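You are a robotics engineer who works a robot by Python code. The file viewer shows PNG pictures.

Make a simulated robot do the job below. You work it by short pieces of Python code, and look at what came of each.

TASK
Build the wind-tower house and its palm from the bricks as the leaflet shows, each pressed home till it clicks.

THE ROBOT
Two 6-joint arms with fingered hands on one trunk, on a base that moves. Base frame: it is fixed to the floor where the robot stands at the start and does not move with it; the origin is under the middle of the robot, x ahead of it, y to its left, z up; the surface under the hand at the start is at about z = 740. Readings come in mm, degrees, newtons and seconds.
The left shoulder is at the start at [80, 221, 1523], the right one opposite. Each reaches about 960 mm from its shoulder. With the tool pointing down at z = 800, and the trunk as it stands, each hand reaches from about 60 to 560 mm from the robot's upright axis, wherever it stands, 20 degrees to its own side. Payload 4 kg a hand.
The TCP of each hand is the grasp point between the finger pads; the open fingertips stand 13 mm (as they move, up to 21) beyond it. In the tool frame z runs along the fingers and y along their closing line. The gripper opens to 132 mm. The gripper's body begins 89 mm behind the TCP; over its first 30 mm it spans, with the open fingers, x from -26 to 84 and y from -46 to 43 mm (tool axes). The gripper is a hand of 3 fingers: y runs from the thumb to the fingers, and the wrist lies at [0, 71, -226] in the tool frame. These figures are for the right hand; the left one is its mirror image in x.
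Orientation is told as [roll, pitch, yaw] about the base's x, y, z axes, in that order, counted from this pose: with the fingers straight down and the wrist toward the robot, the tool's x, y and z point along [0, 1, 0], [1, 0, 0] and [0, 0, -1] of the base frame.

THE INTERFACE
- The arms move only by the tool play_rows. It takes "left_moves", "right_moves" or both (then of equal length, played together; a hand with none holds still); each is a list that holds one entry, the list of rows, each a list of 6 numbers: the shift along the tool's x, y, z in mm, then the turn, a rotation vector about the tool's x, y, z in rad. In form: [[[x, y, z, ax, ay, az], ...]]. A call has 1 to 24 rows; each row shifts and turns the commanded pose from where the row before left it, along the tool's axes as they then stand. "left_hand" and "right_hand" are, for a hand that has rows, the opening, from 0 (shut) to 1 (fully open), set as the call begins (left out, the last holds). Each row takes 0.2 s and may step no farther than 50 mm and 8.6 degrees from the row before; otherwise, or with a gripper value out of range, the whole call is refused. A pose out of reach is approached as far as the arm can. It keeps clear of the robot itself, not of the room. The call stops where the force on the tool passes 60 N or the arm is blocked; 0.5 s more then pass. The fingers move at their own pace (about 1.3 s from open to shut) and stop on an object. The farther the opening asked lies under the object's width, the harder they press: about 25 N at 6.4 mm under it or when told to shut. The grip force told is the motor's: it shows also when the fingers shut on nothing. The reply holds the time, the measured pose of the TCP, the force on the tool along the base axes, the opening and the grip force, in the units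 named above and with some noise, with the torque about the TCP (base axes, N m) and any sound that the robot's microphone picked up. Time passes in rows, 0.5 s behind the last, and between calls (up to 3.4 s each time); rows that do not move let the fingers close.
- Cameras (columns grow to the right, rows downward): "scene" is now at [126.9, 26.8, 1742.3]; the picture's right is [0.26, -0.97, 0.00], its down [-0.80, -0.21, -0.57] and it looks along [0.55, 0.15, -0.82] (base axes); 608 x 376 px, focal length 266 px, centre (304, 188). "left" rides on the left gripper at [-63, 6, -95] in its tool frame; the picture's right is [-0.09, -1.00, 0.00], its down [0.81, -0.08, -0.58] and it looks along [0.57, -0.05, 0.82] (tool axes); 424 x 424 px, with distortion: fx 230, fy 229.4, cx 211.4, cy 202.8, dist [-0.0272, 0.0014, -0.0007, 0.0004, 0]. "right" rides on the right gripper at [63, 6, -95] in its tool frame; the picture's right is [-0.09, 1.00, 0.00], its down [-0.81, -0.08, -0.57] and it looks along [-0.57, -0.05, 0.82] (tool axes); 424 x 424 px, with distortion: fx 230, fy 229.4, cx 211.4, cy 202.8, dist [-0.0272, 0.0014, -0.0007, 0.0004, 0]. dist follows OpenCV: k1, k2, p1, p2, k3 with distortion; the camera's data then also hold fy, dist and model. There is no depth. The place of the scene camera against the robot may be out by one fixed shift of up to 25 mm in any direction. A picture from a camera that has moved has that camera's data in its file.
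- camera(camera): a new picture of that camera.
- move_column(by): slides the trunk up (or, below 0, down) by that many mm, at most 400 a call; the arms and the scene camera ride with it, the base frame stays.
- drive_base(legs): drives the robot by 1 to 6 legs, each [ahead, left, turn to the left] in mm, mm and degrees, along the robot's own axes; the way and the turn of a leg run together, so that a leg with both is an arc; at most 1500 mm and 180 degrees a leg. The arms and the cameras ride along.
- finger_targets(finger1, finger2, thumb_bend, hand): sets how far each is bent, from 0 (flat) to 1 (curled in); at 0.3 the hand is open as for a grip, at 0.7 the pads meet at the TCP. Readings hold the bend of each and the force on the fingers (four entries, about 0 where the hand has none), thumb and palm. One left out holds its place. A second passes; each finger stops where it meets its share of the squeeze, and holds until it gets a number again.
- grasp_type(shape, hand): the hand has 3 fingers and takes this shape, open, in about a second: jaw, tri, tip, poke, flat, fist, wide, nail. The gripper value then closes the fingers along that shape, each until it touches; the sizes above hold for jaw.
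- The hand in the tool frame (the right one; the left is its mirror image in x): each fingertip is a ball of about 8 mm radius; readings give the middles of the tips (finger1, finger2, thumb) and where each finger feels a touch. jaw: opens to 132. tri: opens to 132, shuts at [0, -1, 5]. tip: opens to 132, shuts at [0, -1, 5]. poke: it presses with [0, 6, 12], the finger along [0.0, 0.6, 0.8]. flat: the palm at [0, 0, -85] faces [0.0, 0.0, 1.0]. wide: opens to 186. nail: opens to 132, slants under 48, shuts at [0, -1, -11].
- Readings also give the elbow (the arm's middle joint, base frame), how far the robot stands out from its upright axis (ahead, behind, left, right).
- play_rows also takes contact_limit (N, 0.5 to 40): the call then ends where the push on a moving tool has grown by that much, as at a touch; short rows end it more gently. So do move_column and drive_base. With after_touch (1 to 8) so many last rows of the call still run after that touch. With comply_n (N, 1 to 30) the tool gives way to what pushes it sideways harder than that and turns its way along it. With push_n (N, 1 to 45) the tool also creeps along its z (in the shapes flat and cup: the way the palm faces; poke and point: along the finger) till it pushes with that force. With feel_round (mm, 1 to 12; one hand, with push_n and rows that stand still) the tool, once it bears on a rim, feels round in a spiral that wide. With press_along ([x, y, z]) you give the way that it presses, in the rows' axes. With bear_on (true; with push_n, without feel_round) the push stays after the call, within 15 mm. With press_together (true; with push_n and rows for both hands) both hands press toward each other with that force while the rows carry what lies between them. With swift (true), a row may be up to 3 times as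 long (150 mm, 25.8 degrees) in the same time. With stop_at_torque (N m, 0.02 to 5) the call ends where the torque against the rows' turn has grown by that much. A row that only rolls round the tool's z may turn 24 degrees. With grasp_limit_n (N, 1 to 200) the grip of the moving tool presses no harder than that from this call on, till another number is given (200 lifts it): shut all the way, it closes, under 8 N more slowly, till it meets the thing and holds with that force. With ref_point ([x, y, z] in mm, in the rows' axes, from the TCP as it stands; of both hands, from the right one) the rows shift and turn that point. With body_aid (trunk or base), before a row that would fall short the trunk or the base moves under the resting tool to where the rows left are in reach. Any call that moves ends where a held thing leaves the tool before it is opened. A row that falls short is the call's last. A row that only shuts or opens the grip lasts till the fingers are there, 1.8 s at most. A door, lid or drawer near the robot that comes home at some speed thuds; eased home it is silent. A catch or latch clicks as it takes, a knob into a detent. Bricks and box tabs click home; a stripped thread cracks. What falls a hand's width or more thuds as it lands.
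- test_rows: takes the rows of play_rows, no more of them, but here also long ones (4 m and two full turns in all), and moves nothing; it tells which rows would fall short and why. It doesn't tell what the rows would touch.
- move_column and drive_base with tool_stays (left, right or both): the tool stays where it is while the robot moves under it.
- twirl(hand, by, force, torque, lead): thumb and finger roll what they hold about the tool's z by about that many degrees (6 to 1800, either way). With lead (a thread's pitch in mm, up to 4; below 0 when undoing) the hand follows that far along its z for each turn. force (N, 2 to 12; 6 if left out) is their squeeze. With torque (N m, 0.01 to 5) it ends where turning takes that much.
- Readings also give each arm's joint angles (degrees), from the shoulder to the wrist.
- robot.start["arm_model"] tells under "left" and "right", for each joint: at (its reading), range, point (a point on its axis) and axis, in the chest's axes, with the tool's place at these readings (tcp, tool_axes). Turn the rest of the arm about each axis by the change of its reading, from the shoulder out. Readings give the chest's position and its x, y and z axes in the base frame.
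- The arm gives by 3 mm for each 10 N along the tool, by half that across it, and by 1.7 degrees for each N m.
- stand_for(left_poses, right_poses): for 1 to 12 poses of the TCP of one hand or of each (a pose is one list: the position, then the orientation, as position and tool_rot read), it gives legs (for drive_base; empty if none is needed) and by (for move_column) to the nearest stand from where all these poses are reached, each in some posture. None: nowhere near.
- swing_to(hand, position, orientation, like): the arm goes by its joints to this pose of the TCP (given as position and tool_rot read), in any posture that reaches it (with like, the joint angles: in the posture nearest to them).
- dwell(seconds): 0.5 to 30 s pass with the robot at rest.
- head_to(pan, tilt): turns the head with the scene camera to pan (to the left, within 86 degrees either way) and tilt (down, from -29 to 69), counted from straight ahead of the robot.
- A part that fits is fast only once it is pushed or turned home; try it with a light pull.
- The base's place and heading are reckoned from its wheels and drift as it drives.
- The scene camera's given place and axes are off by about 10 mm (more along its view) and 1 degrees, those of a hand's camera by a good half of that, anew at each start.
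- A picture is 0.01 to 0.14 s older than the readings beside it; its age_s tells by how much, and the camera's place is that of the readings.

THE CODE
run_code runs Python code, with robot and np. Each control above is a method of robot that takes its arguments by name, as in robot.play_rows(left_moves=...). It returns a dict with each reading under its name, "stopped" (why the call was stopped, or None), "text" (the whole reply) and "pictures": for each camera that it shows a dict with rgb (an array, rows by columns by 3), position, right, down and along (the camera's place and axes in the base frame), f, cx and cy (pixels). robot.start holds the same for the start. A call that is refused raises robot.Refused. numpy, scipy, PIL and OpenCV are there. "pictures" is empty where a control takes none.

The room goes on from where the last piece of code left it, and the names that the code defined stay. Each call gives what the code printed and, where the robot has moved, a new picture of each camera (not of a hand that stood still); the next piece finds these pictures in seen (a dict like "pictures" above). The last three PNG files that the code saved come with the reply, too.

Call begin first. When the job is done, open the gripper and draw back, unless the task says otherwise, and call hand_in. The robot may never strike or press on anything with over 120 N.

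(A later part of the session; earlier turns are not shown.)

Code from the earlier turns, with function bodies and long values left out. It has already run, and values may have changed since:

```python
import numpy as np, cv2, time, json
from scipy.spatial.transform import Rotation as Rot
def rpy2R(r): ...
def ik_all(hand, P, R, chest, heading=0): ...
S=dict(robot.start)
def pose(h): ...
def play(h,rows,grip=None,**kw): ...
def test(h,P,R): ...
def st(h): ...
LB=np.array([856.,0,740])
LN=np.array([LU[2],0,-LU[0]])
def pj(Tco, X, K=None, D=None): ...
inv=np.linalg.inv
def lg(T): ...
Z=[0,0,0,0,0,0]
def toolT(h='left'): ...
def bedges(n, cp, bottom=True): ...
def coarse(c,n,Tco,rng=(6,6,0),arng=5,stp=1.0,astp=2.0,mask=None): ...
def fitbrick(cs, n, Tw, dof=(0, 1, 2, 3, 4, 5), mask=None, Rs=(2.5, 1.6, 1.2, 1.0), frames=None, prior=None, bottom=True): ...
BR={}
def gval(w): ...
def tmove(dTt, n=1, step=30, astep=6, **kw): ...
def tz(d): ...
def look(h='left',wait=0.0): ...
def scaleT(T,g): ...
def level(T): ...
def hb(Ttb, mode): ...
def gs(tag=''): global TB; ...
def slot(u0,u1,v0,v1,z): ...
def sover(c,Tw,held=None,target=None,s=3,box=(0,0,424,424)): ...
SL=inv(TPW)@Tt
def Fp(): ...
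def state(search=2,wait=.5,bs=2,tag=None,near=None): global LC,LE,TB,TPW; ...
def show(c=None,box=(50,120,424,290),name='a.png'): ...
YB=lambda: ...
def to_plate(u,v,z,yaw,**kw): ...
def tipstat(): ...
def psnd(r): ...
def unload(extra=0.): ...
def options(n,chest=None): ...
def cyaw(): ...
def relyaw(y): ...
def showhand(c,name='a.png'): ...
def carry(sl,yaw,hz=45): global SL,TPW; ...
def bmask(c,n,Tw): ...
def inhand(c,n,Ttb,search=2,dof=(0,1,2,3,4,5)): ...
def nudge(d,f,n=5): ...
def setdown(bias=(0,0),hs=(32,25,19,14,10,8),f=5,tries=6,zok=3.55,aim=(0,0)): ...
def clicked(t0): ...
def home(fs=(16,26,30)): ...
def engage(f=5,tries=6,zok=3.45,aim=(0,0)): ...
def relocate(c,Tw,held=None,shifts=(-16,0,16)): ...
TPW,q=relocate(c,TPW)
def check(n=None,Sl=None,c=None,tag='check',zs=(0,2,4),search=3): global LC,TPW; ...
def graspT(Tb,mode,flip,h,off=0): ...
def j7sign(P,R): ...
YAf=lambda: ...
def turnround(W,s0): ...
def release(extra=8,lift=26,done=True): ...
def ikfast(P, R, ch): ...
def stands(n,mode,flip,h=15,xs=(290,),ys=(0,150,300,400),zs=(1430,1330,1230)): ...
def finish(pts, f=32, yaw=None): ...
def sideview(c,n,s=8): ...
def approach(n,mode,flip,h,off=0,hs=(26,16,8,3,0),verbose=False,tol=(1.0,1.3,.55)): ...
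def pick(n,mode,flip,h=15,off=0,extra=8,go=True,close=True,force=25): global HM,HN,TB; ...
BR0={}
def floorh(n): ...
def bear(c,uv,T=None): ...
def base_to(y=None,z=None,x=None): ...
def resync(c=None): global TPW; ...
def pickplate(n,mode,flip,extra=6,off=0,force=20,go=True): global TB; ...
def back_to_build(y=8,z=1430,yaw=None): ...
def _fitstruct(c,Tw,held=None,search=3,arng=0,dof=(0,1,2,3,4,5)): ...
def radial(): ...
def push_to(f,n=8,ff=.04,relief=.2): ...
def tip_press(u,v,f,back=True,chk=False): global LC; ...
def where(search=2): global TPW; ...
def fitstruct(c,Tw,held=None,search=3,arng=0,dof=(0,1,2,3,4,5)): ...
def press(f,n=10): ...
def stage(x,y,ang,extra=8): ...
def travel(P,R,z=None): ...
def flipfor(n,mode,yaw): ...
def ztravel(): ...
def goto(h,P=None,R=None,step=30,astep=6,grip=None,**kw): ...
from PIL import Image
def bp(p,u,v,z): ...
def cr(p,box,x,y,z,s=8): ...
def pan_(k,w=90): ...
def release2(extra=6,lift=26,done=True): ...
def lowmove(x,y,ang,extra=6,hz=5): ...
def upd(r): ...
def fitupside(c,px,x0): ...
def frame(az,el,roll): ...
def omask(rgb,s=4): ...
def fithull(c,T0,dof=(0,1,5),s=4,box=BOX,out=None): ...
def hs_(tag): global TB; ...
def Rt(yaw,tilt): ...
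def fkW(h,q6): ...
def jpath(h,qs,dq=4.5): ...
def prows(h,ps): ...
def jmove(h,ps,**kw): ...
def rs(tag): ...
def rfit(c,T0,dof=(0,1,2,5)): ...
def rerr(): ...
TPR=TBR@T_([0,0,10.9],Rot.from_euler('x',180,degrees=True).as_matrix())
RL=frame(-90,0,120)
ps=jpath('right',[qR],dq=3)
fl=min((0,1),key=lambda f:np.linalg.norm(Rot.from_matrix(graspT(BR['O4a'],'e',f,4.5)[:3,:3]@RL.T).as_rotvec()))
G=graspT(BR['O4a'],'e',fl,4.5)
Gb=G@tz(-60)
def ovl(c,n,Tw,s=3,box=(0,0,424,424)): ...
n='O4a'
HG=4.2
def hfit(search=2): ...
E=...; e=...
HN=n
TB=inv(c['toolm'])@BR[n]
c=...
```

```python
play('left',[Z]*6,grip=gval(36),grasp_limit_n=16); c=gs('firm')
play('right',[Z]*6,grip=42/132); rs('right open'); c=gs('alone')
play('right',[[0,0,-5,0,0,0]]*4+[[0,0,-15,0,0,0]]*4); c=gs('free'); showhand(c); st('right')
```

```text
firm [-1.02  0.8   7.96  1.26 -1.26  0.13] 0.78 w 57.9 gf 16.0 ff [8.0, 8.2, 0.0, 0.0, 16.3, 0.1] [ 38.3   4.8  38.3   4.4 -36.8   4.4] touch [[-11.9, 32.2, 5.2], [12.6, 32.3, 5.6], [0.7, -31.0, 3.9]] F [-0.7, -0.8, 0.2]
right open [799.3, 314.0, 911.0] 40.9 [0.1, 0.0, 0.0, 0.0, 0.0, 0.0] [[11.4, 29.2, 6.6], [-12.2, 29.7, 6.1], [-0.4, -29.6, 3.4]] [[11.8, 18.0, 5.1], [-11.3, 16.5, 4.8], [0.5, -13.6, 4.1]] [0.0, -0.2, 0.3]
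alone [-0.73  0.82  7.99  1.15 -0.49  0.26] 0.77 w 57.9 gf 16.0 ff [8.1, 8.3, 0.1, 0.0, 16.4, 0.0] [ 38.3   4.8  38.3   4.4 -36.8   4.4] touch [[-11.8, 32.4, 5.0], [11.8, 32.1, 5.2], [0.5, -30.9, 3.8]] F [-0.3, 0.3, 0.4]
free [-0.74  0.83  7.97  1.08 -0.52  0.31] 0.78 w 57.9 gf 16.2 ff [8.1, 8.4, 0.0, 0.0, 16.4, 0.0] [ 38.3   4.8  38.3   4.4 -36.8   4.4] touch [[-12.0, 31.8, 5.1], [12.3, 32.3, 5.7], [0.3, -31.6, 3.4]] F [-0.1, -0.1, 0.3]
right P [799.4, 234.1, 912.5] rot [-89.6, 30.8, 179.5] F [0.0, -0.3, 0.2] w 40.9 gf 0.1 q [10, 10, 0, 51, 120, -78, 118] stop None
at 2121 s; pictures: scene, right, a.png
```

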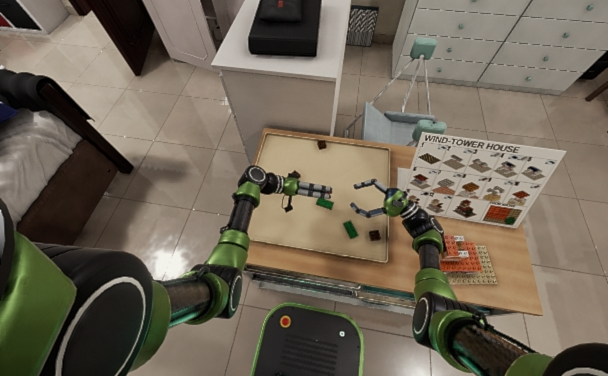

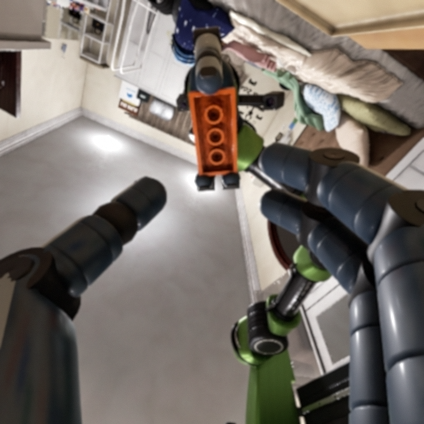

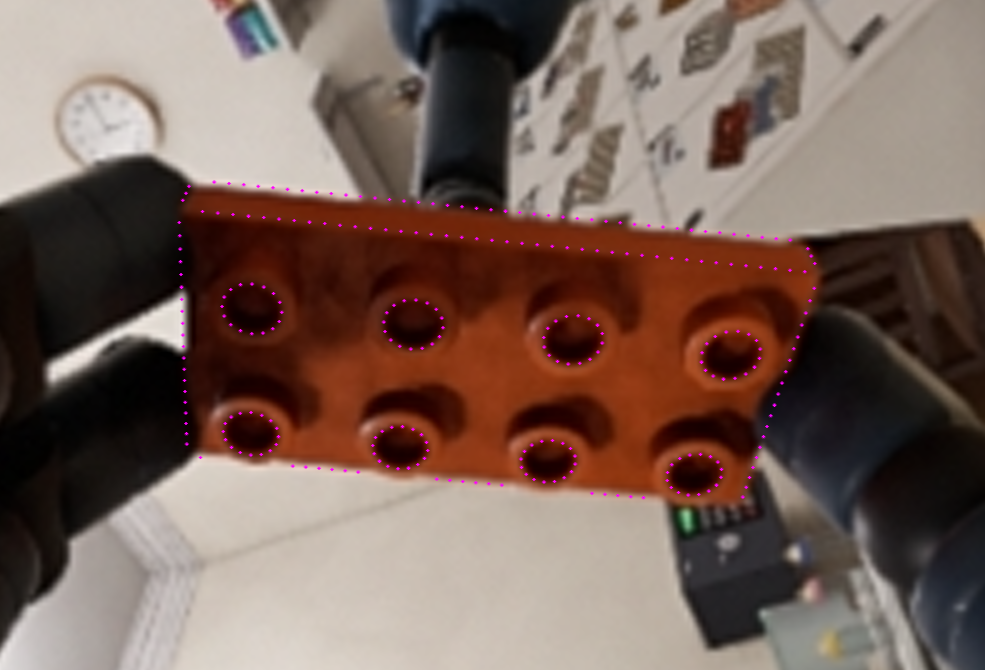

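```python
ps=jpath('right',[[6,8,85,110,-75,118],[6,6,112,80,-75,118],[45,4,128,40,-85,118],[77,14,125,0,-95,118]])
for P,R in ps[::4]+ps[-1:]: print(P.round(),(P+R@[84,6,-95]).round(),(P+R@[0,71,-226]).round(),'leaflet',round(float(min(-(X-LB)@LN for X in (P,P+R@[84,6,-95])))))
```

```text
[805. 238. 930.] [848. 140. 861.] [747.  11. 898.] leaflet 67
[825. 251. 999.] [885. 148. 957.] [780.  19. 985.] leaflet 82
[ 830.  261. 1060.] [ 897.  154. 1049.] [ 787.   28. 1071.] leaflet 117
[ 835.  251. 1077.] [ 896.  143. 1104.] [ 775.   29. 1136.] leaflet 145
[ 843.  228. 1103.] [ 887.  126. 1163.] [ 751.   32. 1199.] leaflet 183
[ 859.  104. 1090.] [ 876.    9. 1172.] [ 722.  -39. 1220.] leaflet 171
[ 841.  -25. 1085.] [ 838. -105. 1183.] [ 679. -100. 1240.] leaflet 183
[ 787. -149. 1086.] [ 771. -208. 1197.] [ 626. -149. 1260.] leaflet 231
[ 705. -264. 1090.] [ 688. -302. 1210.] [ 577. -194. 1277.] leaflet 304
[ 594. -361. 1099.] [ 588. -384. 1224.] [ 529. -242. 1293.] leaflet 405
[ 459. -418. 1118.] [ 466. -435. 1244.] [ 471. -279. 1310.] leaflet 532
[ 387. -430. 1131.] [ 401. -446. 1256.] [ 439. -294. 1318.] leaflet 601
at 2121 s; pictures: none, as the robot has not moved
```

```python
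tmove(tz(-70),step=12)
jmove('right',ps); st('right'); c=gs('left')
qL=[q for q,m in ik_all('left',[790,450,900],rpy2R([0,0,-125]),S['chest position']) if q[4]<0][0]
ps=jpath('left',[qL],dq=3.5); print(min(P[2] for P,R in ps),min((P+R@[-84,6,-95])[2] for P,R in ps))
if min(P[2] for P,R in ps)>820: jmove('left',ps); c=gs('down'); st('left'); BR0['O4a']=BR.pop('O4a')
```

```text
right P [388.7, -428.4, 1126.2] rot [38.7, -11.8, 146.1] F [0.8, -0.5, -0.7] w 41.2 gf 0.0 q [77, 14, 0, 125, 0, -94, 118] stop None
left [-0.68  0.41  7.69  0.62  1.11  0.15] 0.8 w 58.3 gf 15.7 ff [8.3, 8.7, 0.0, 0.0, 17.1, 0.0] [ 36.7   5.5  37.    4.1 -38.    4.1] touch [[-12.0, 32.9, 4.6], [12.3, 31.9, 4.1], [0.1, -32.4, 3.9]] F [0.3, -0.5, 0.3]
837.56593660736 868.7997818687447
down [-0.73  0.28  7.9   0.93  0.68  0.03] 0.81 w 58.3 gf 16.3 ff [8.4, 7.8, 0.0, 0.0, 16.3, 0.1] [ 36.7   5.5  37.3   5.  -38.    4.1] touch [[-12.8, 31.7, 5.1], [11.3, 31.9, 5.4], [-0.5, -32.6, 4.3]] F [-0.2, 0.5, -0.4]
left P [793.3, 444.6, 897.8] rot [-0.4, 0.4, -125.9] F [-0.2, 0.5, -0.4] w 58.3 gf 16.3 q [-18, 5, 0, 101, -38, -91, -113] stop None
at 2141 s; pictures: scene, right, left
```

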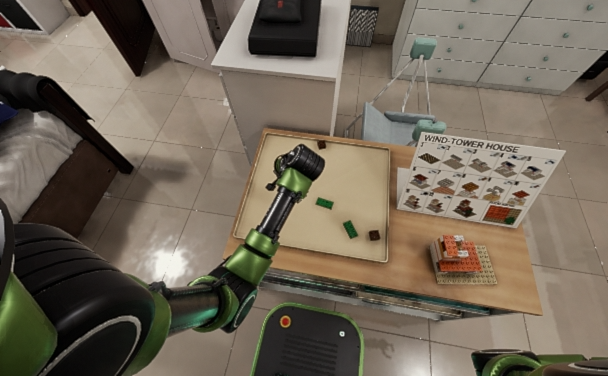

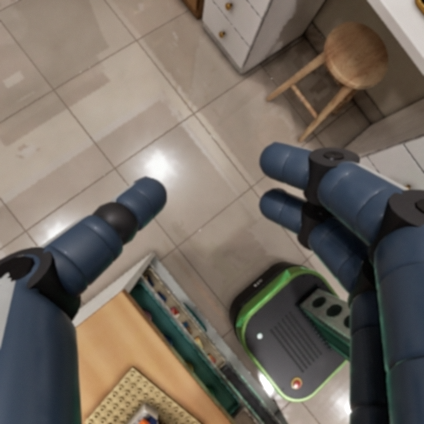

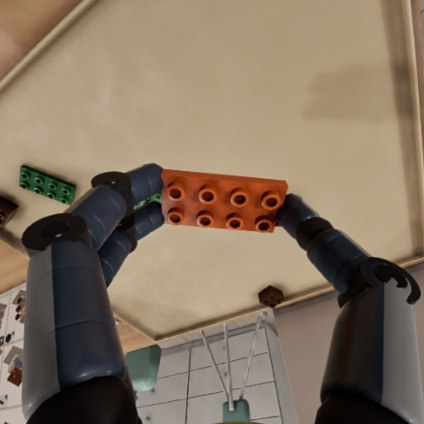

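```python
goto('left',[775,540,890],[0,0,-125],step=20)
base_to(y=8,x=288); c=gs('home'); resync()
c=carry(slot(2,4,4,8,102.4),YAf(),hz=42)
Image.fromarray(sover(c,TPW,(HN,TB),(HN,SL),box=(50,50,374,320))).save('a.png')
```

```text
base [287.9, 10.3, -0.9] [290.2, 7.7, 1438.7] hand [784.0, 249.1, 888.6] [-5.0, -1.0, 0.0, 106.0, -34.0, -84.0, -122.0] elbow [405.0, 224.1, 1064.9]
home [-0.71  0.24  7.92  1.07  0.62 -0.06] 0.79 w 58.3 gf 16.4 ff [8.3, 7.9, 0.1, 0.1, 16.2, 0.1] [ 36.7   5.5  37.3   5.  -38.    4.1] touch [[-11.7, 31.7, 4.5], [12.1, 32.0, 5.0], [-0.4, -32.1, 4.0]] F [0.3, 0.9, -0.4]
resync 3 [0.5 1.8] [0.3 0.4]
left P [718.3, -103.7, 898.2] rot [-1.1, -1.0, -170.7] F [-0.3, -0.1, -0.5] w 58.2 gf 16.0 q [-50, 10, 0, 94, -34, -84, -123] stop None
  over [-0.78  0.22  7.88  0.94  0.27 -0.  ] 0.8 w 58.2 gf 16.0 ff [8.2, 7.8, 0.0, 0.0, 16.0, 0.0] [ 36.7   5.5  37.3   5.  -38.    4.1] touch [[-11.9, 31.5, 5.0], [11.4, 32.1, 5.2], [0.2, -31.8, 4.8]] F [-0.3, -0.1, -0.5]
  plate [614.76 -70.46 745.53   0.03   0.03 -80.84] {'studs': 20, 'mad': 0.17, 'inl': 0.84} moved [-0.4 -1.  -0.4 -0.  -0.  -0.3]
at 2154 s; pictures: scene, right, left, a.png
```

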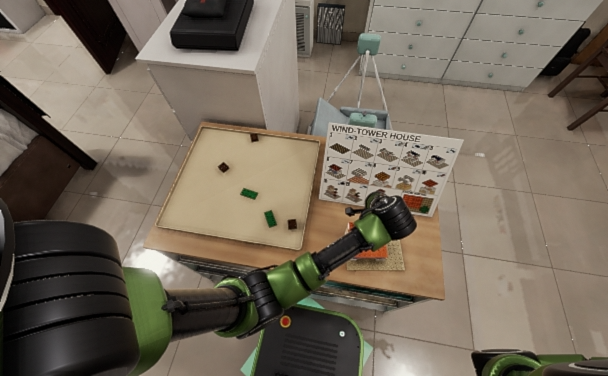

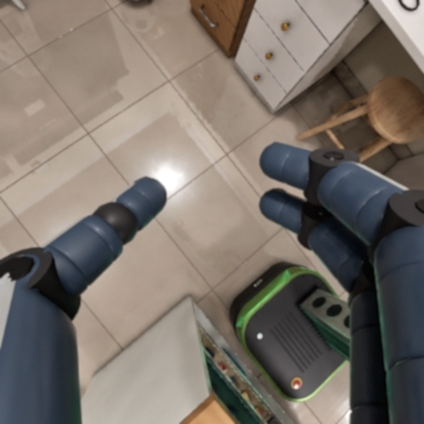

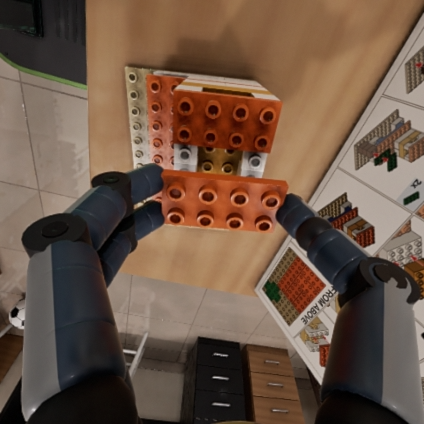

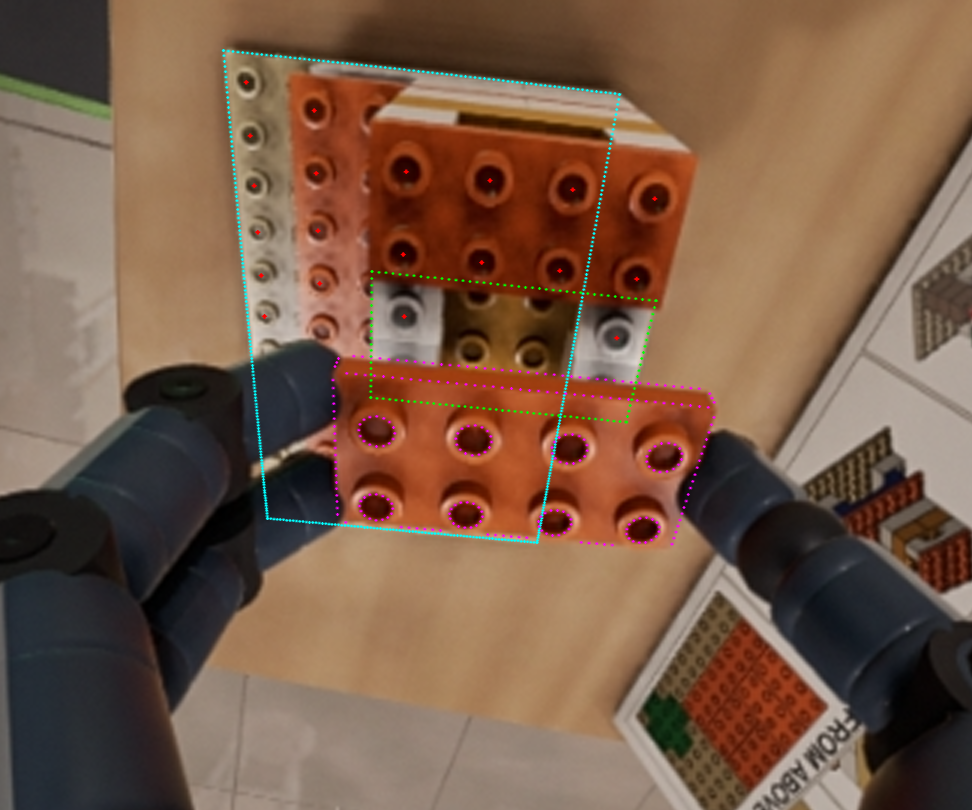

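```python
_state0=state
def state(*a,**k):
    T0=TB.copy(); e,c=_state0(*a,**k)
    if np.linalg.norm(TB[:3,3]-T0[:3,3])>4: raise RuntimeError('the held brick jumped in the fit')
    return e,c
okk=setdown(bias=(1.4,0),hs=(28,21,16,12,9.5,8),aim=(.5,0),f=3.5,zok=3.7); print(okk); show(box=(100,60,340,260),name='b.png')
```

```text
None err [ 0.03  1.12 41.94 -0.09  0.61  0.17] hand [-0.74  0.21  7.91  0.93  0.4   0.01] 0.81 20 0.82 Fp [ 0.1 -0.1  0.2]
  28 err [ 1.95 -0.6  28.07  0.23  1.82 -0.32] hand [-0.87  0.25  8.07  1.33 -1.65  0.07] 0.78 18 0.84 Fp [ 0.1 -0.  -0.2]
  21 err [ 1.07  0.86 20.42  0.16  1.04  0.2 ] hand [-0.84  0.23  8.13  1.39 -1.66 -0.02] 0.83 18 0.84 Fp [ 0.3  0.1 -0.4]
  16 err [ 1.59  0.39 15.56  0.13  0.38  0.22] hand [-0.79  0.22  8.13  1.45 -1.43 -0.04] 0.83 18 0.81 Fp [-0.2 -0.1  0.2]
  12 err [ 1.63  0.08 11.54  0.11  0.47  0.23] hand [-0.8   0.23  8.14  1.41 -1.51 -0.02] 0.82 18 0.82 Fp [-0.6  0.  -0.2]
  9.5 err [ 2.11 -0.27  9.45  0.01 -0.   -0.36] hand [-0.82  0.24  8.11  1.38 -1.54 -0.  ] 0.84 18 0.84 Fp [-0.2  0.1 -0.1]
  end 8 err [ 2.2   0.47  7.77 -0.02  0.19  0.2 ] hand [-0.81  0.24  8.13  1.38 -1.58 -0.  ] 0.84 18 0.81 Fp [ 0.2 -0.1 -0.2]
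  low err [ 0.07  0.27  6.13 -0.25 -0.19  0.19] hand [-0.93  0.16  7.96  1.17 -1.24 -0.01] 0.85 21 0.76 Fp [-0.1 -0.2 -0.4]
  touch err [ 0.07  0.03  3.17 -0.09  0.25  0.12] hand [-1.05  0.1   7.5   1.21 -1.74  0.17] 0.86 21 0.75 Fp [-1.2  0.1  3.3]
True
at 2166 s; pictures: scene, left, b.png
```

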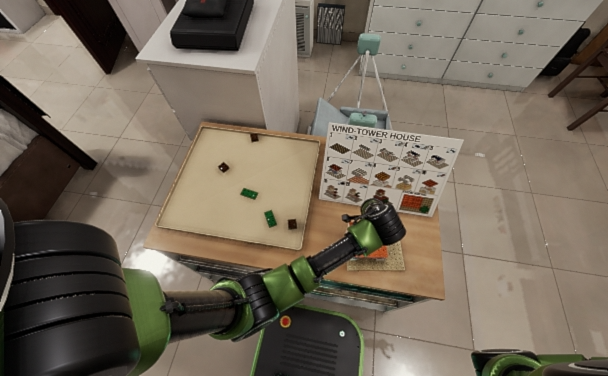

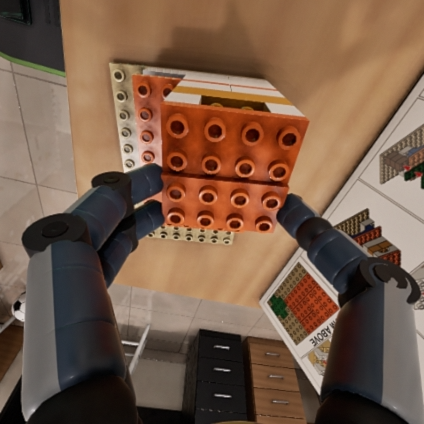

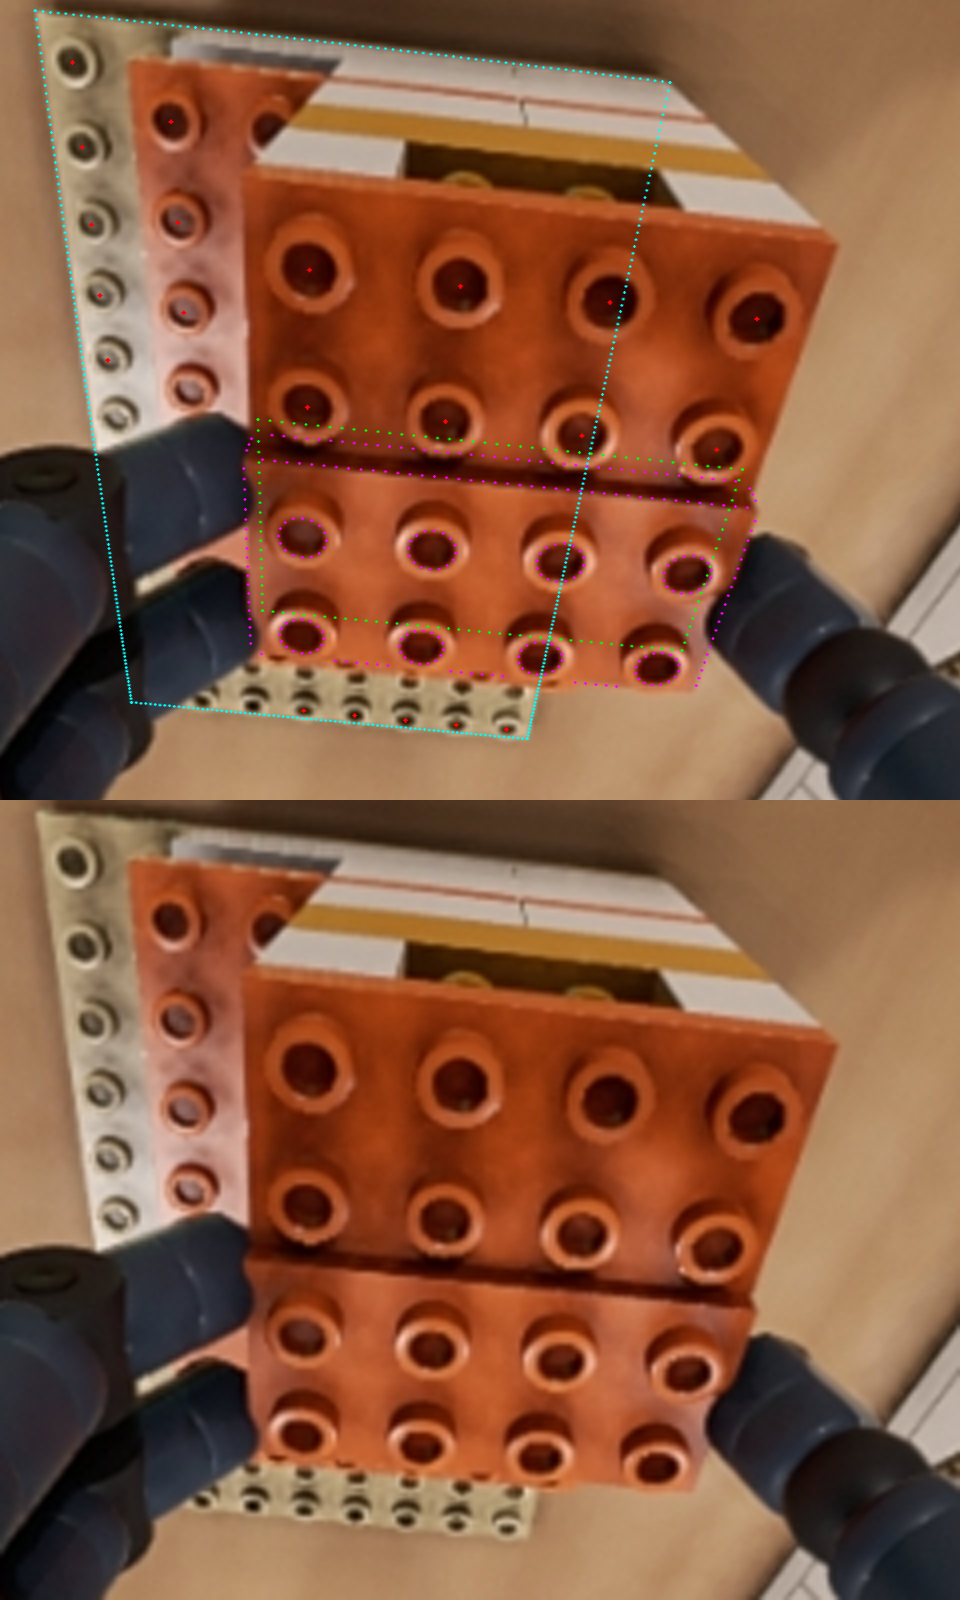

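```python
ok=home(fs=(9,13)); print(ok)
c=release2(extra=8,done=ok,lift=32); show(box=(100,60,340,260))
```

```text
9N err [-0.01  0.06  1.79 -0.01  0.35  0.2 ] hand [-1.25  0.04  6.54  1.26 -1.91  0.1 ] 0.84 21 0.76 Fp [-2.1 -0.8  8.1]
  >> 2171.1 heard: click
  13N err [ 0.03  0.05 -0.07 -0.02 -0.02  0.04] hand [-0.98 -0.17  2.62  1.24 -1.6   0.22] 0.83 21 0.75 Fp [-0.  -0.4  7.9]
True
  open 64.7 [0.1, 0.0, 0.0, 0.0, 0.1, 0.1] [0.  0.1 0.5]
check O4a [-0.05 -0.05 -0.08 -0.41  0.23 -0.21] 0.85 362 36 0.75
  plate moved [ 0.1 -1.2  0.4  0.   0.1  0.3]
at 2179 s; pictures: scene, left, a.png
```

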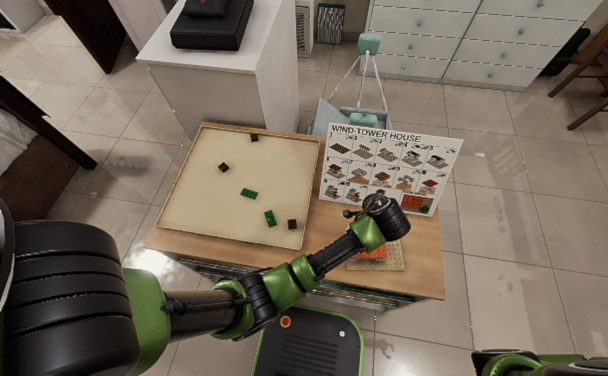

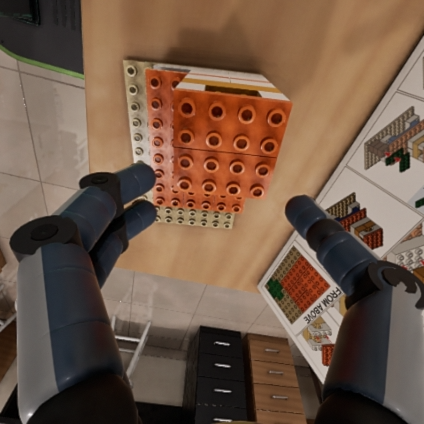

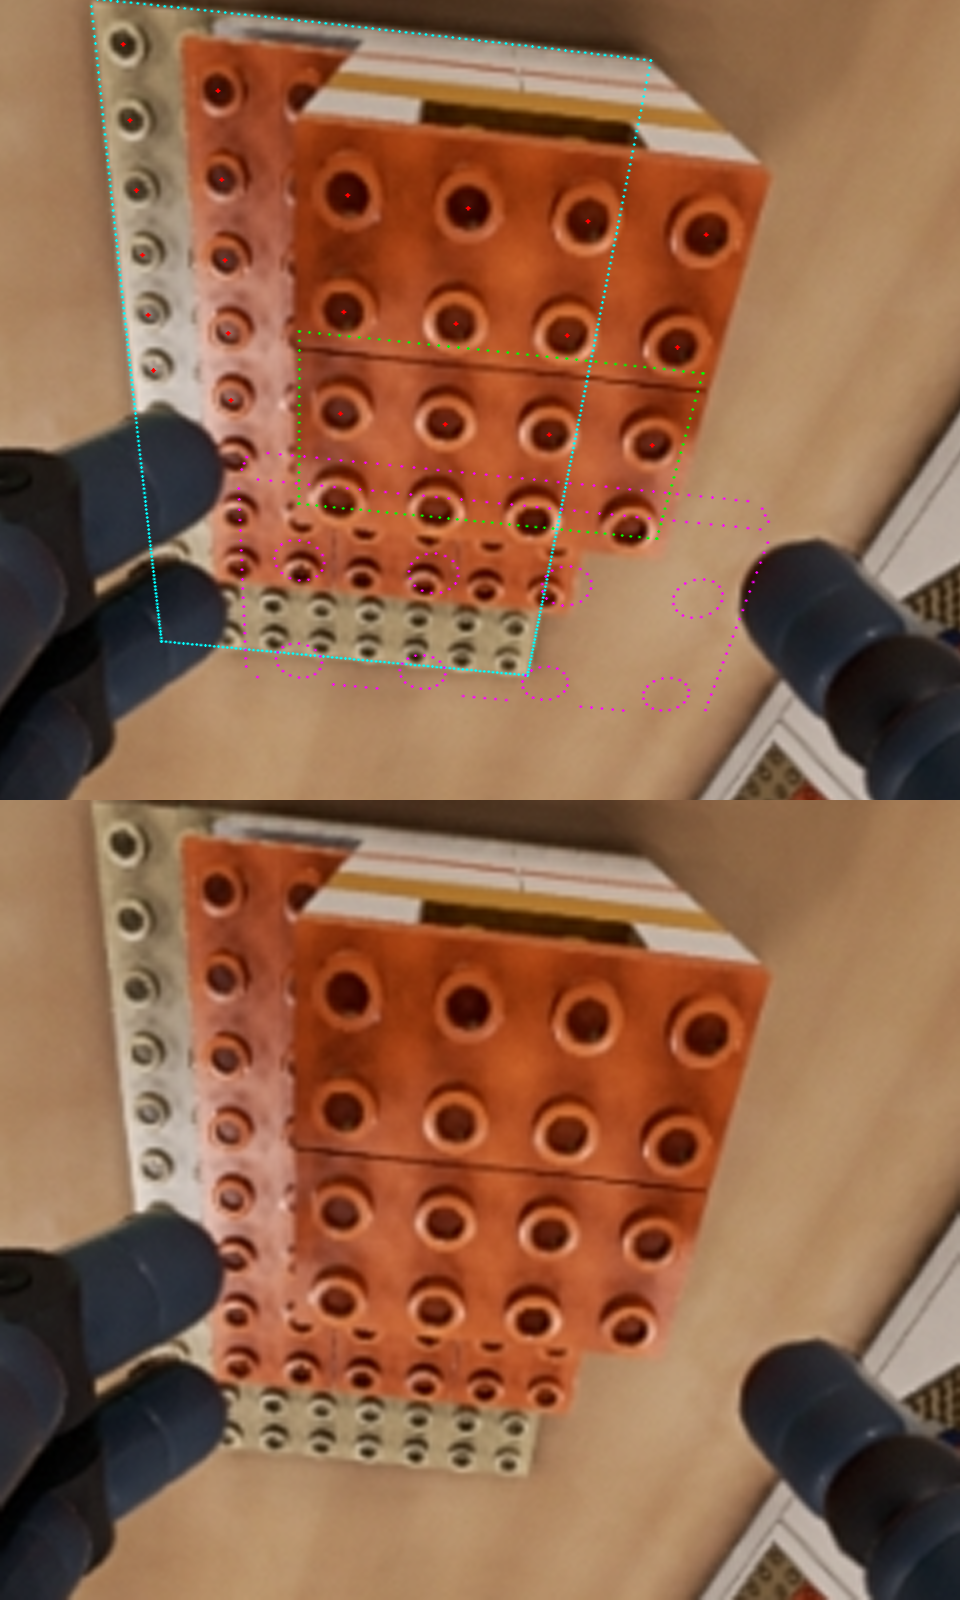

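```python
P,R=pose('left'); goto('left',[P[0],P[1],930],R,step=20)
ROLL=3.3
for n in ('N2a','N2b'):
    for md in 'ew':
        for fl in (0,1): stands(n,md,fl,xs=(288,),ys=(10,),zs=(1440,1380))
print(ztravel())
```

```text
N2a e 0 17 (25.7, 'rim') []
N2a e 1 -163 (14.8, 'rim') [(29, 288, 10, 1440, -136), (26, 288, 10, 1380, -141)]
N2a w 0 107 (6.8, 'rim') [(30, 288, 10, 1440, 105), (22, 288, 10, 1380, 111)]
N2a w 1 -73 (4.7, 'rim') [(-3, 288, 10, 1440, -55)]
N2b e 0 57 (85.0, 'G4a') []
N2b e 1 -123 (85.0, 'G4a') [(33, 288, 10, 1380, -131)]
N2b w 0 147 (110.4, 'G4a') [(35, 288, 10, 1380, 106)]
N2b w 1 -33 (112.4, 'G4a') []
917.0
at 2181 s; pictures: scene, left
```

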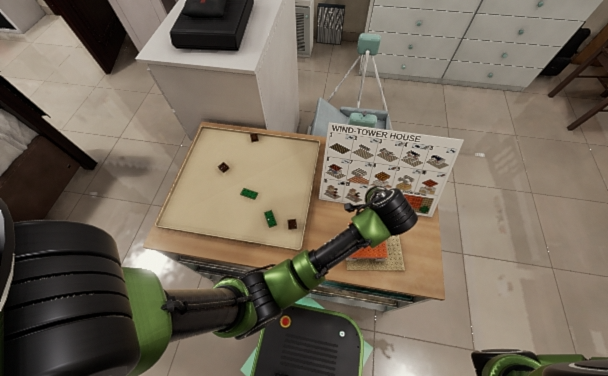

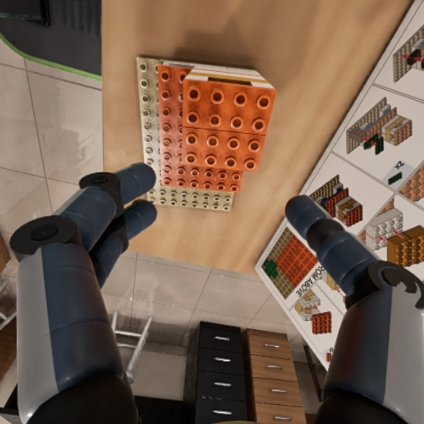

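```python
ROLL=3.0
c=pick('N2a','e',1,h=16.3,extra=6); showhand(c)
Image.open('a.png').save('b.png')
c=carry(slot(9,11,1,3,0),YAf(),hz=75)
Image.fromarray(sover(c,TPW,(HN,TB),(HN,SL),box=(0,0,424,320))).save('a.png')
```

```text
N2a [740.47 141.53 765.09] -163 [(14.7, 'rim'), (47.5, 'G4b')]
  at grasp [ 0.33 -0.05 -0.02 -0.29  0.01 -0.14] 0.68
  shut [ 0.22  0.22 19.43  4.96  0.17  0.85] 0.8 w 29.1 gf 25.4 ff [12.0, 11.6, 0.0, 0.1, 23.8, 0.0] [ 22.2   4.7  23.2   5.3 -19.7   3.3] touch [[-11.4, 16.4, 4.5], [11.6, 17.3, 4.4], [0.2, -14.0, 3.6]] F [0.1, 0.5, 1.0]
  lifted [ 0.42  0.24 19.68  4.86  0.17  0.88] 0.83 w 29.1 gf 25.0 ff [12.1, 11.7, 0.0, 0.0, 23.7, 0.0] [ 22.2   4.7  23.2   5.3 -19.7   3.3] touch [[-11.0, 17.2, 4.7], [11.8, 16.9, 4.0], [-0.6, -13.5, 3.1]] F [0.7, 0.7, -0.3]
left P [671.9, -223.8, 840.6] rot [-0.1, -4.5, -169.7] F [0.0, 0.0, 0.8] w 29.2 gf 24.5 q [-61, 23, 0, 68, -34, -80, -105] stop None
  over [ 0.72 -0.29 19.81  2.11  0.89  0.79] 0.84 w 29.2 gf 24.5 ff [11.9, 11.6, 0.0, 0.0, 23.3, 0.0] [ 21.2   4.1  20.8   3.8 -21.4   3.3] touch [[-10.6, 15.9, 4.5], [11.8, 15.9, 4.1], [0.2, -16.5, 3.0]] F [0.0, 0.0, 0.8]
  plate [614.67 -70.82 746.27  -0.06   0.14 -80.7 ] {'studs': 53, 'mad': 0.18, 'inl': 0.93} moved [-0.6  1.7  0.7 -0.1  0.   0. ]
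at 2204 s; pictures: scene, left, b.png, a.png
```

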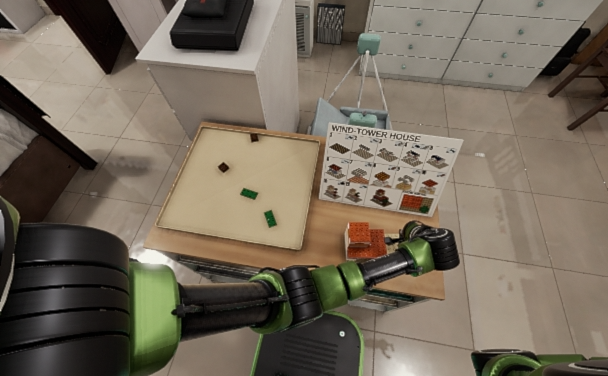

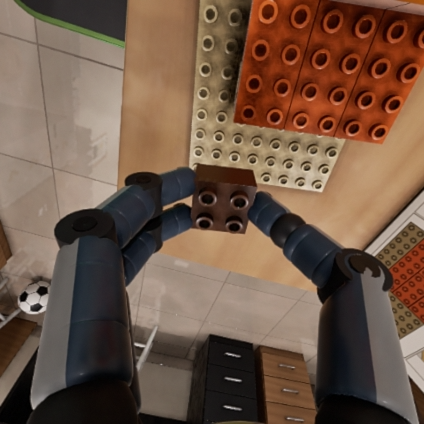

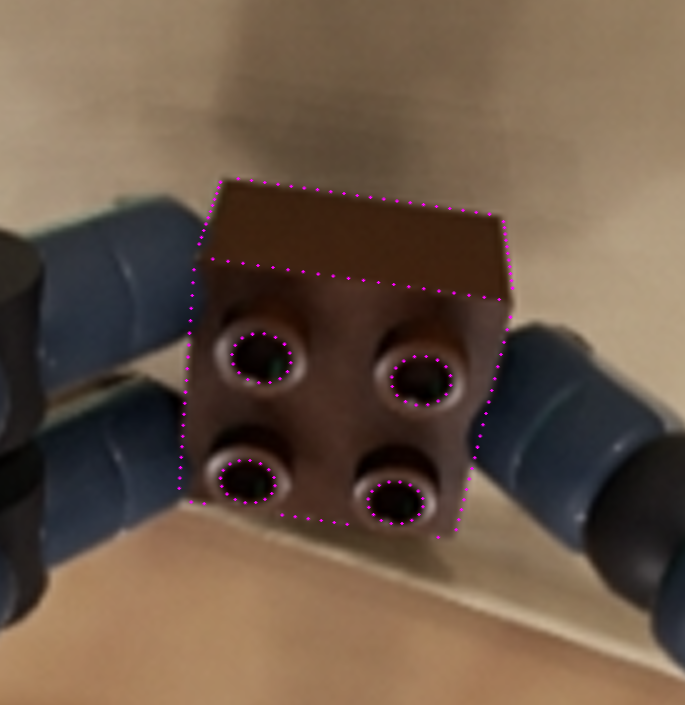

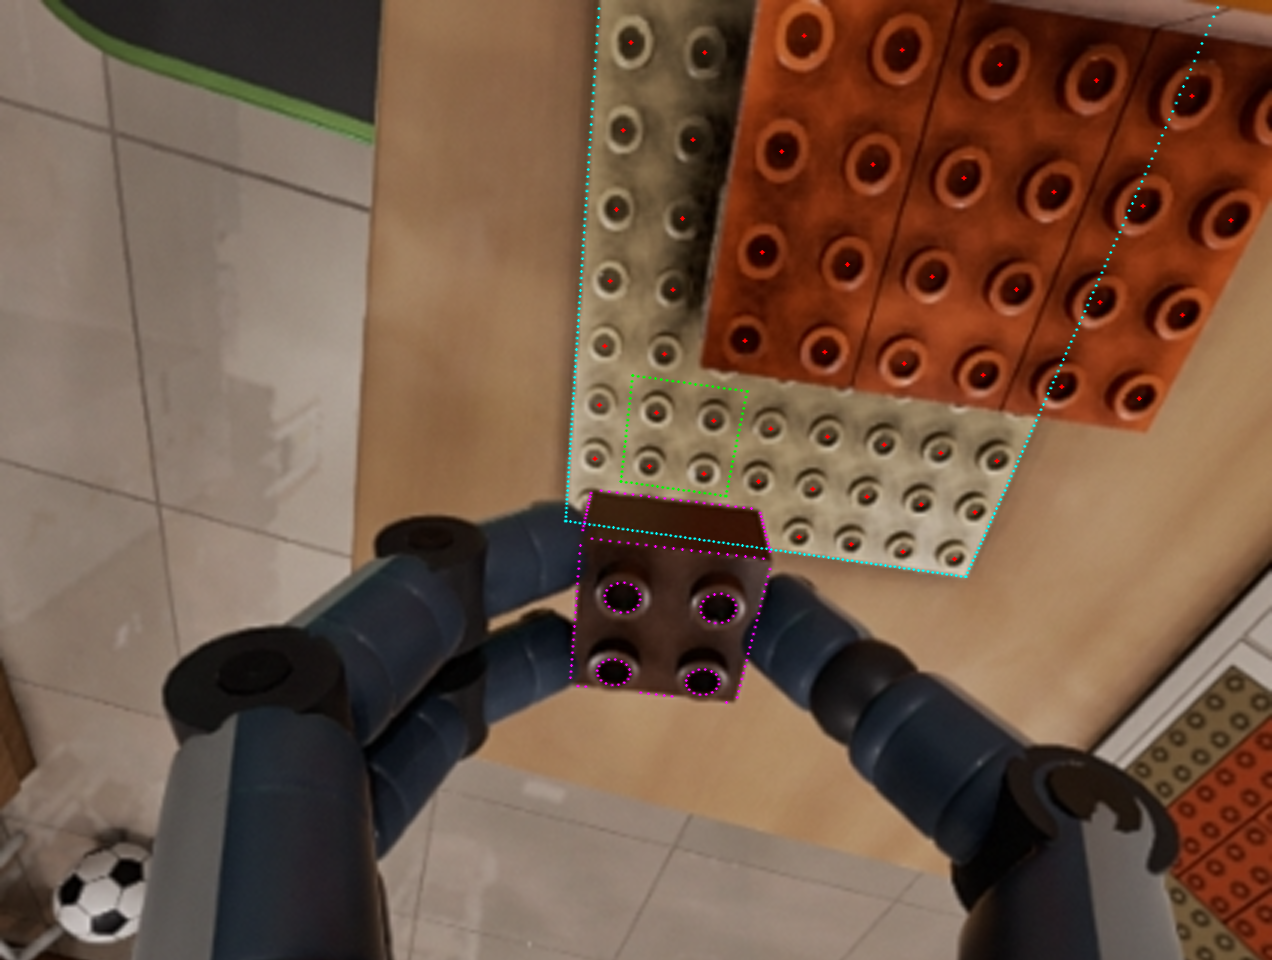

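```python
base_to(z=1400)
G=level(TPW)@SL@inv(TB); print(test('left',G[:3,3],G[:3,:3])[:40],ikfast(G[:3,3],G[:3,:3],S['chest position']))
okk=setdown(bias=(0,0),hs=(52,36,25,18,13,10,8),aim=(0,0),f=4); print(okk); show(box=(100,60,340,260),name='b.png')
```

```text
base [287.9, 10.4, -0.9] [291.6, 6.2, 1400.4] hand [672.0, -224.0, 840.7] [-61.0, 22.0, 0.0, 74.0, -34.0, -85.0, -109.0] elbow [455.8, 71.8, 1066.3]
every row is in reach
left fingertips at (41, [-62, 24, 58, -38, -74, -100])
  None err [ 0.63 -1.27 74.3  -2.44 -1.09  0.19] hand [ 0.8  -0.27 19.9   2.    1.    0.86] 0.84 53 0.92 Fp [-0.   0.2  0.2]
  52 err [ 0.45 -0.32 53.32 -0.56 -0.27  0.14] hand [ 0.65 -0.19 19.74  1.76  0.86  0.92] 0.85 45 0.88 Fp [-0.   0.1 -0.2]
  36 err [-0.45 -1.09 36.24 -0.18  0.13  0.12] hand [ 0.83 -0.21 19.91  1.73  1.01  0.96] 0.84 39 0.84 Fp [-0.1 -0.   0.3]
  25 err [-1.92  0.05 24.35 -0.22  0.36  0.03] hand [ 0.56 -0.16 19.64  1.69  0.81  1.05] 0.84 31 0.81 Fp [-0.1 -0.1 -0.2]
  18 err [-1.06 -0.57 18.67 -0.    0.46  0.17] hand [ 0.47 -0.24 19.55  1.91  0.73  0.92] 0.77 31 0.8 Fp [-0.1  0.  -0.1]
  13 err [-0.83 -0.05 13.7  -0.25  0.03 -0.37] hand [ 0.45 -0.15 19.54  1.72  0.69  0.96] 0.79 28 0.78 Fp [-0.2  0.1 -0.3]
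  10 err [-0.78 -0.18 10.54  0.55 -0.1   0.24] hand [ 0.59 -0.18 19.65  2.08  0.9   0.86] 0.8 23 0.79 Fp [-0.2  0.  -0.1]
  end 8 err [-0.42 -0.69  7.85  0.05  0.07 -0.3 ] hand [ 0.53 -0.19 19.61  2.11  0.82  0.91] 0.81 23 0.8 Fp [-0.1  0.1 -0. ]
  low err [-0.16  0.07  6.08  0.19 -0.08 -0.23] hand [ 0.64 -0.26 19.69  2.26  0.94  0.85] 0.8 22 0.8 Fp [-0.3  0.   0. ]
  touch err [ 0.66  0.05  2.48  0.04  0.32 -0.02] hand [ 0.45 -0.16 19.39  2.09  0.58  1.21] 0.81 21 0.79 Fp [-1.3  0.2  4.8]
True
at 2219 s; pictures: scene, right, left, b.png
```

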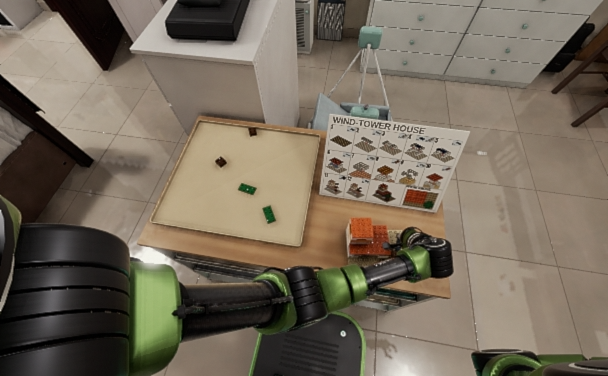

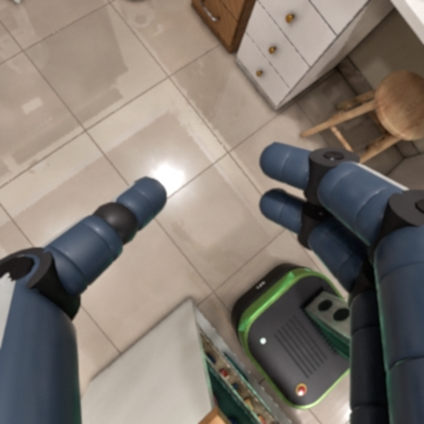

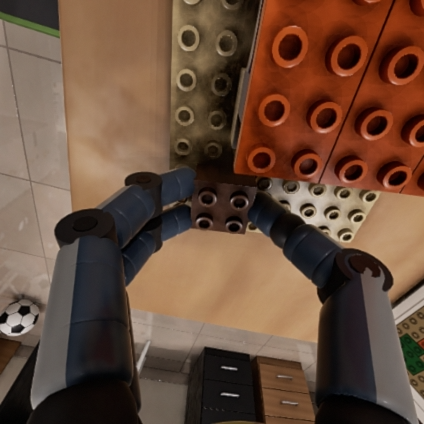

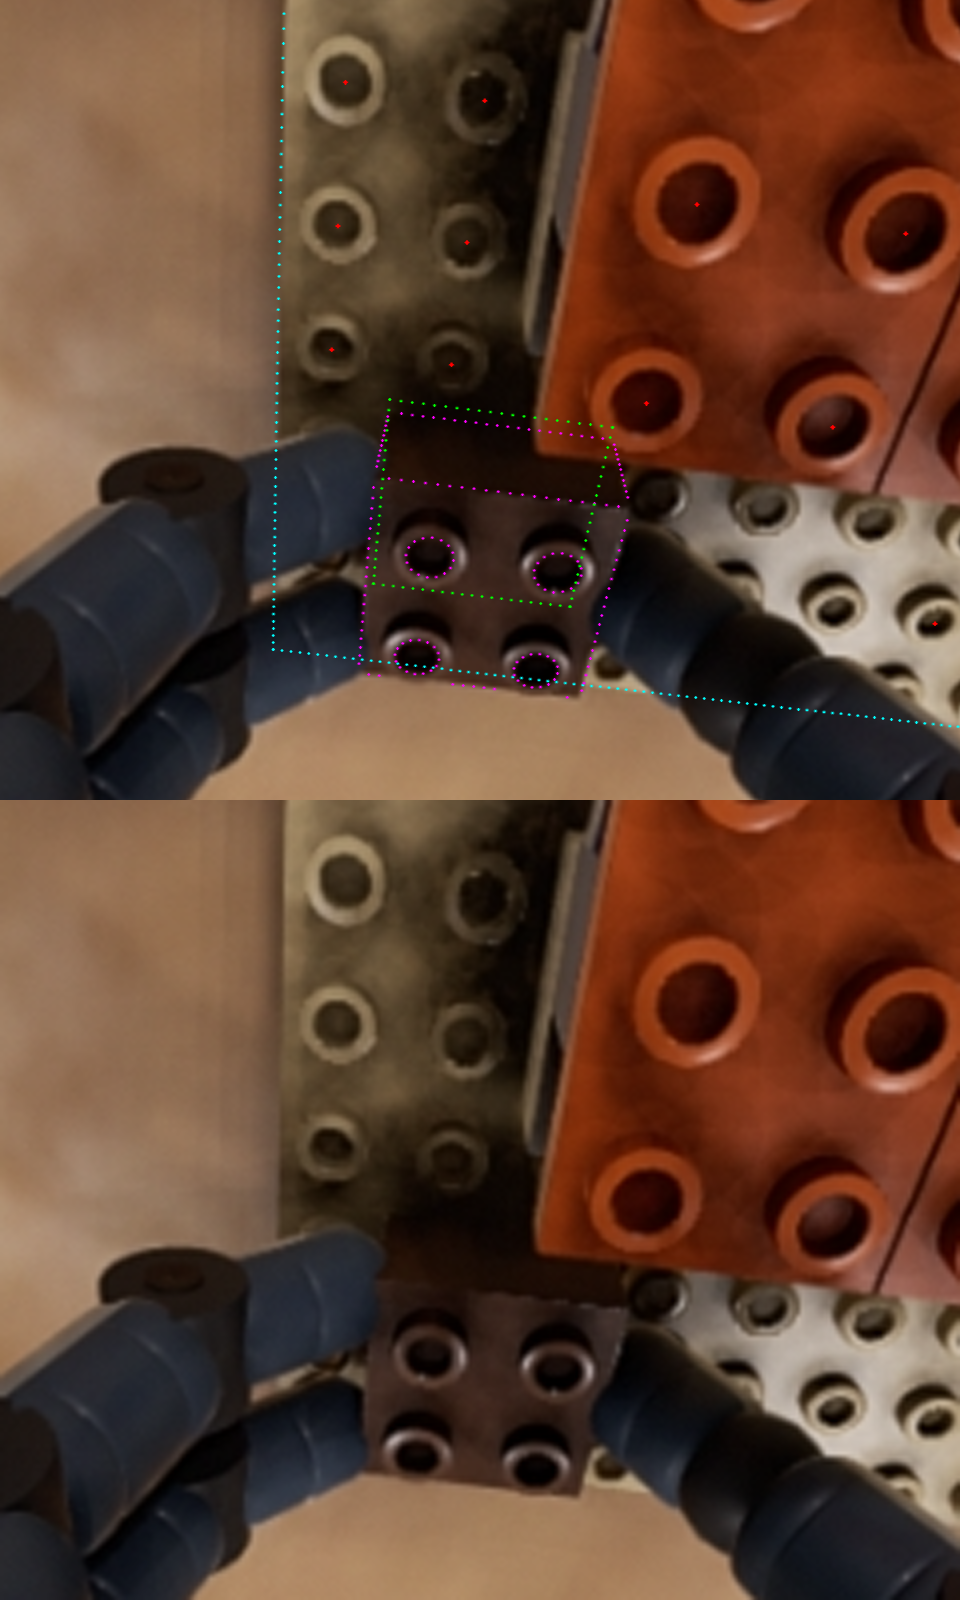

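```python
ok=home(fs=(9,14,18)); print(ok)
c=release2(extra=7,done=ok,lift=28); show(box=(100,60,340,260))
```

```text
9N err [ 0.26  0.08  2.49  0.31  0.66 -0.06] hand [ 0.02 -0.1  18.78  2.27  0.05  1.16] 0.81 21 0.79 Fp [-1.1 -0.3  8.2]
  14N err [ 0.46  0.13  0.46  0.68  1.05 -0.02] hand [ 0.07  0.13 18.72  2.38 -0.34  1.17] 0.77 21 0.81 Fp [-2.7 -0.4 15.6]
  18N err [ 0.76  0.25 -0.2   1.65  0.38 -0.12] hand [ 0.43  0.49 18.58  3.41  0.17  1.23] 0.78 21 0.78 Fp [-1.6 -0.7 17.1]
False
  open 34.6 [0.3, 0.3, 0.0, 0.1, 1.6, 0.0] [0.2 0.1 1.5]
check N2a [ 0.61  0.03 -0.2   1.32  0.24 -0.03] 0.82 242 31 0.85
  plate moved [-1.9  0.8  0.2 -0.   0.  -0.4]
at 2235 s; pictures: scene, left, a.png
```

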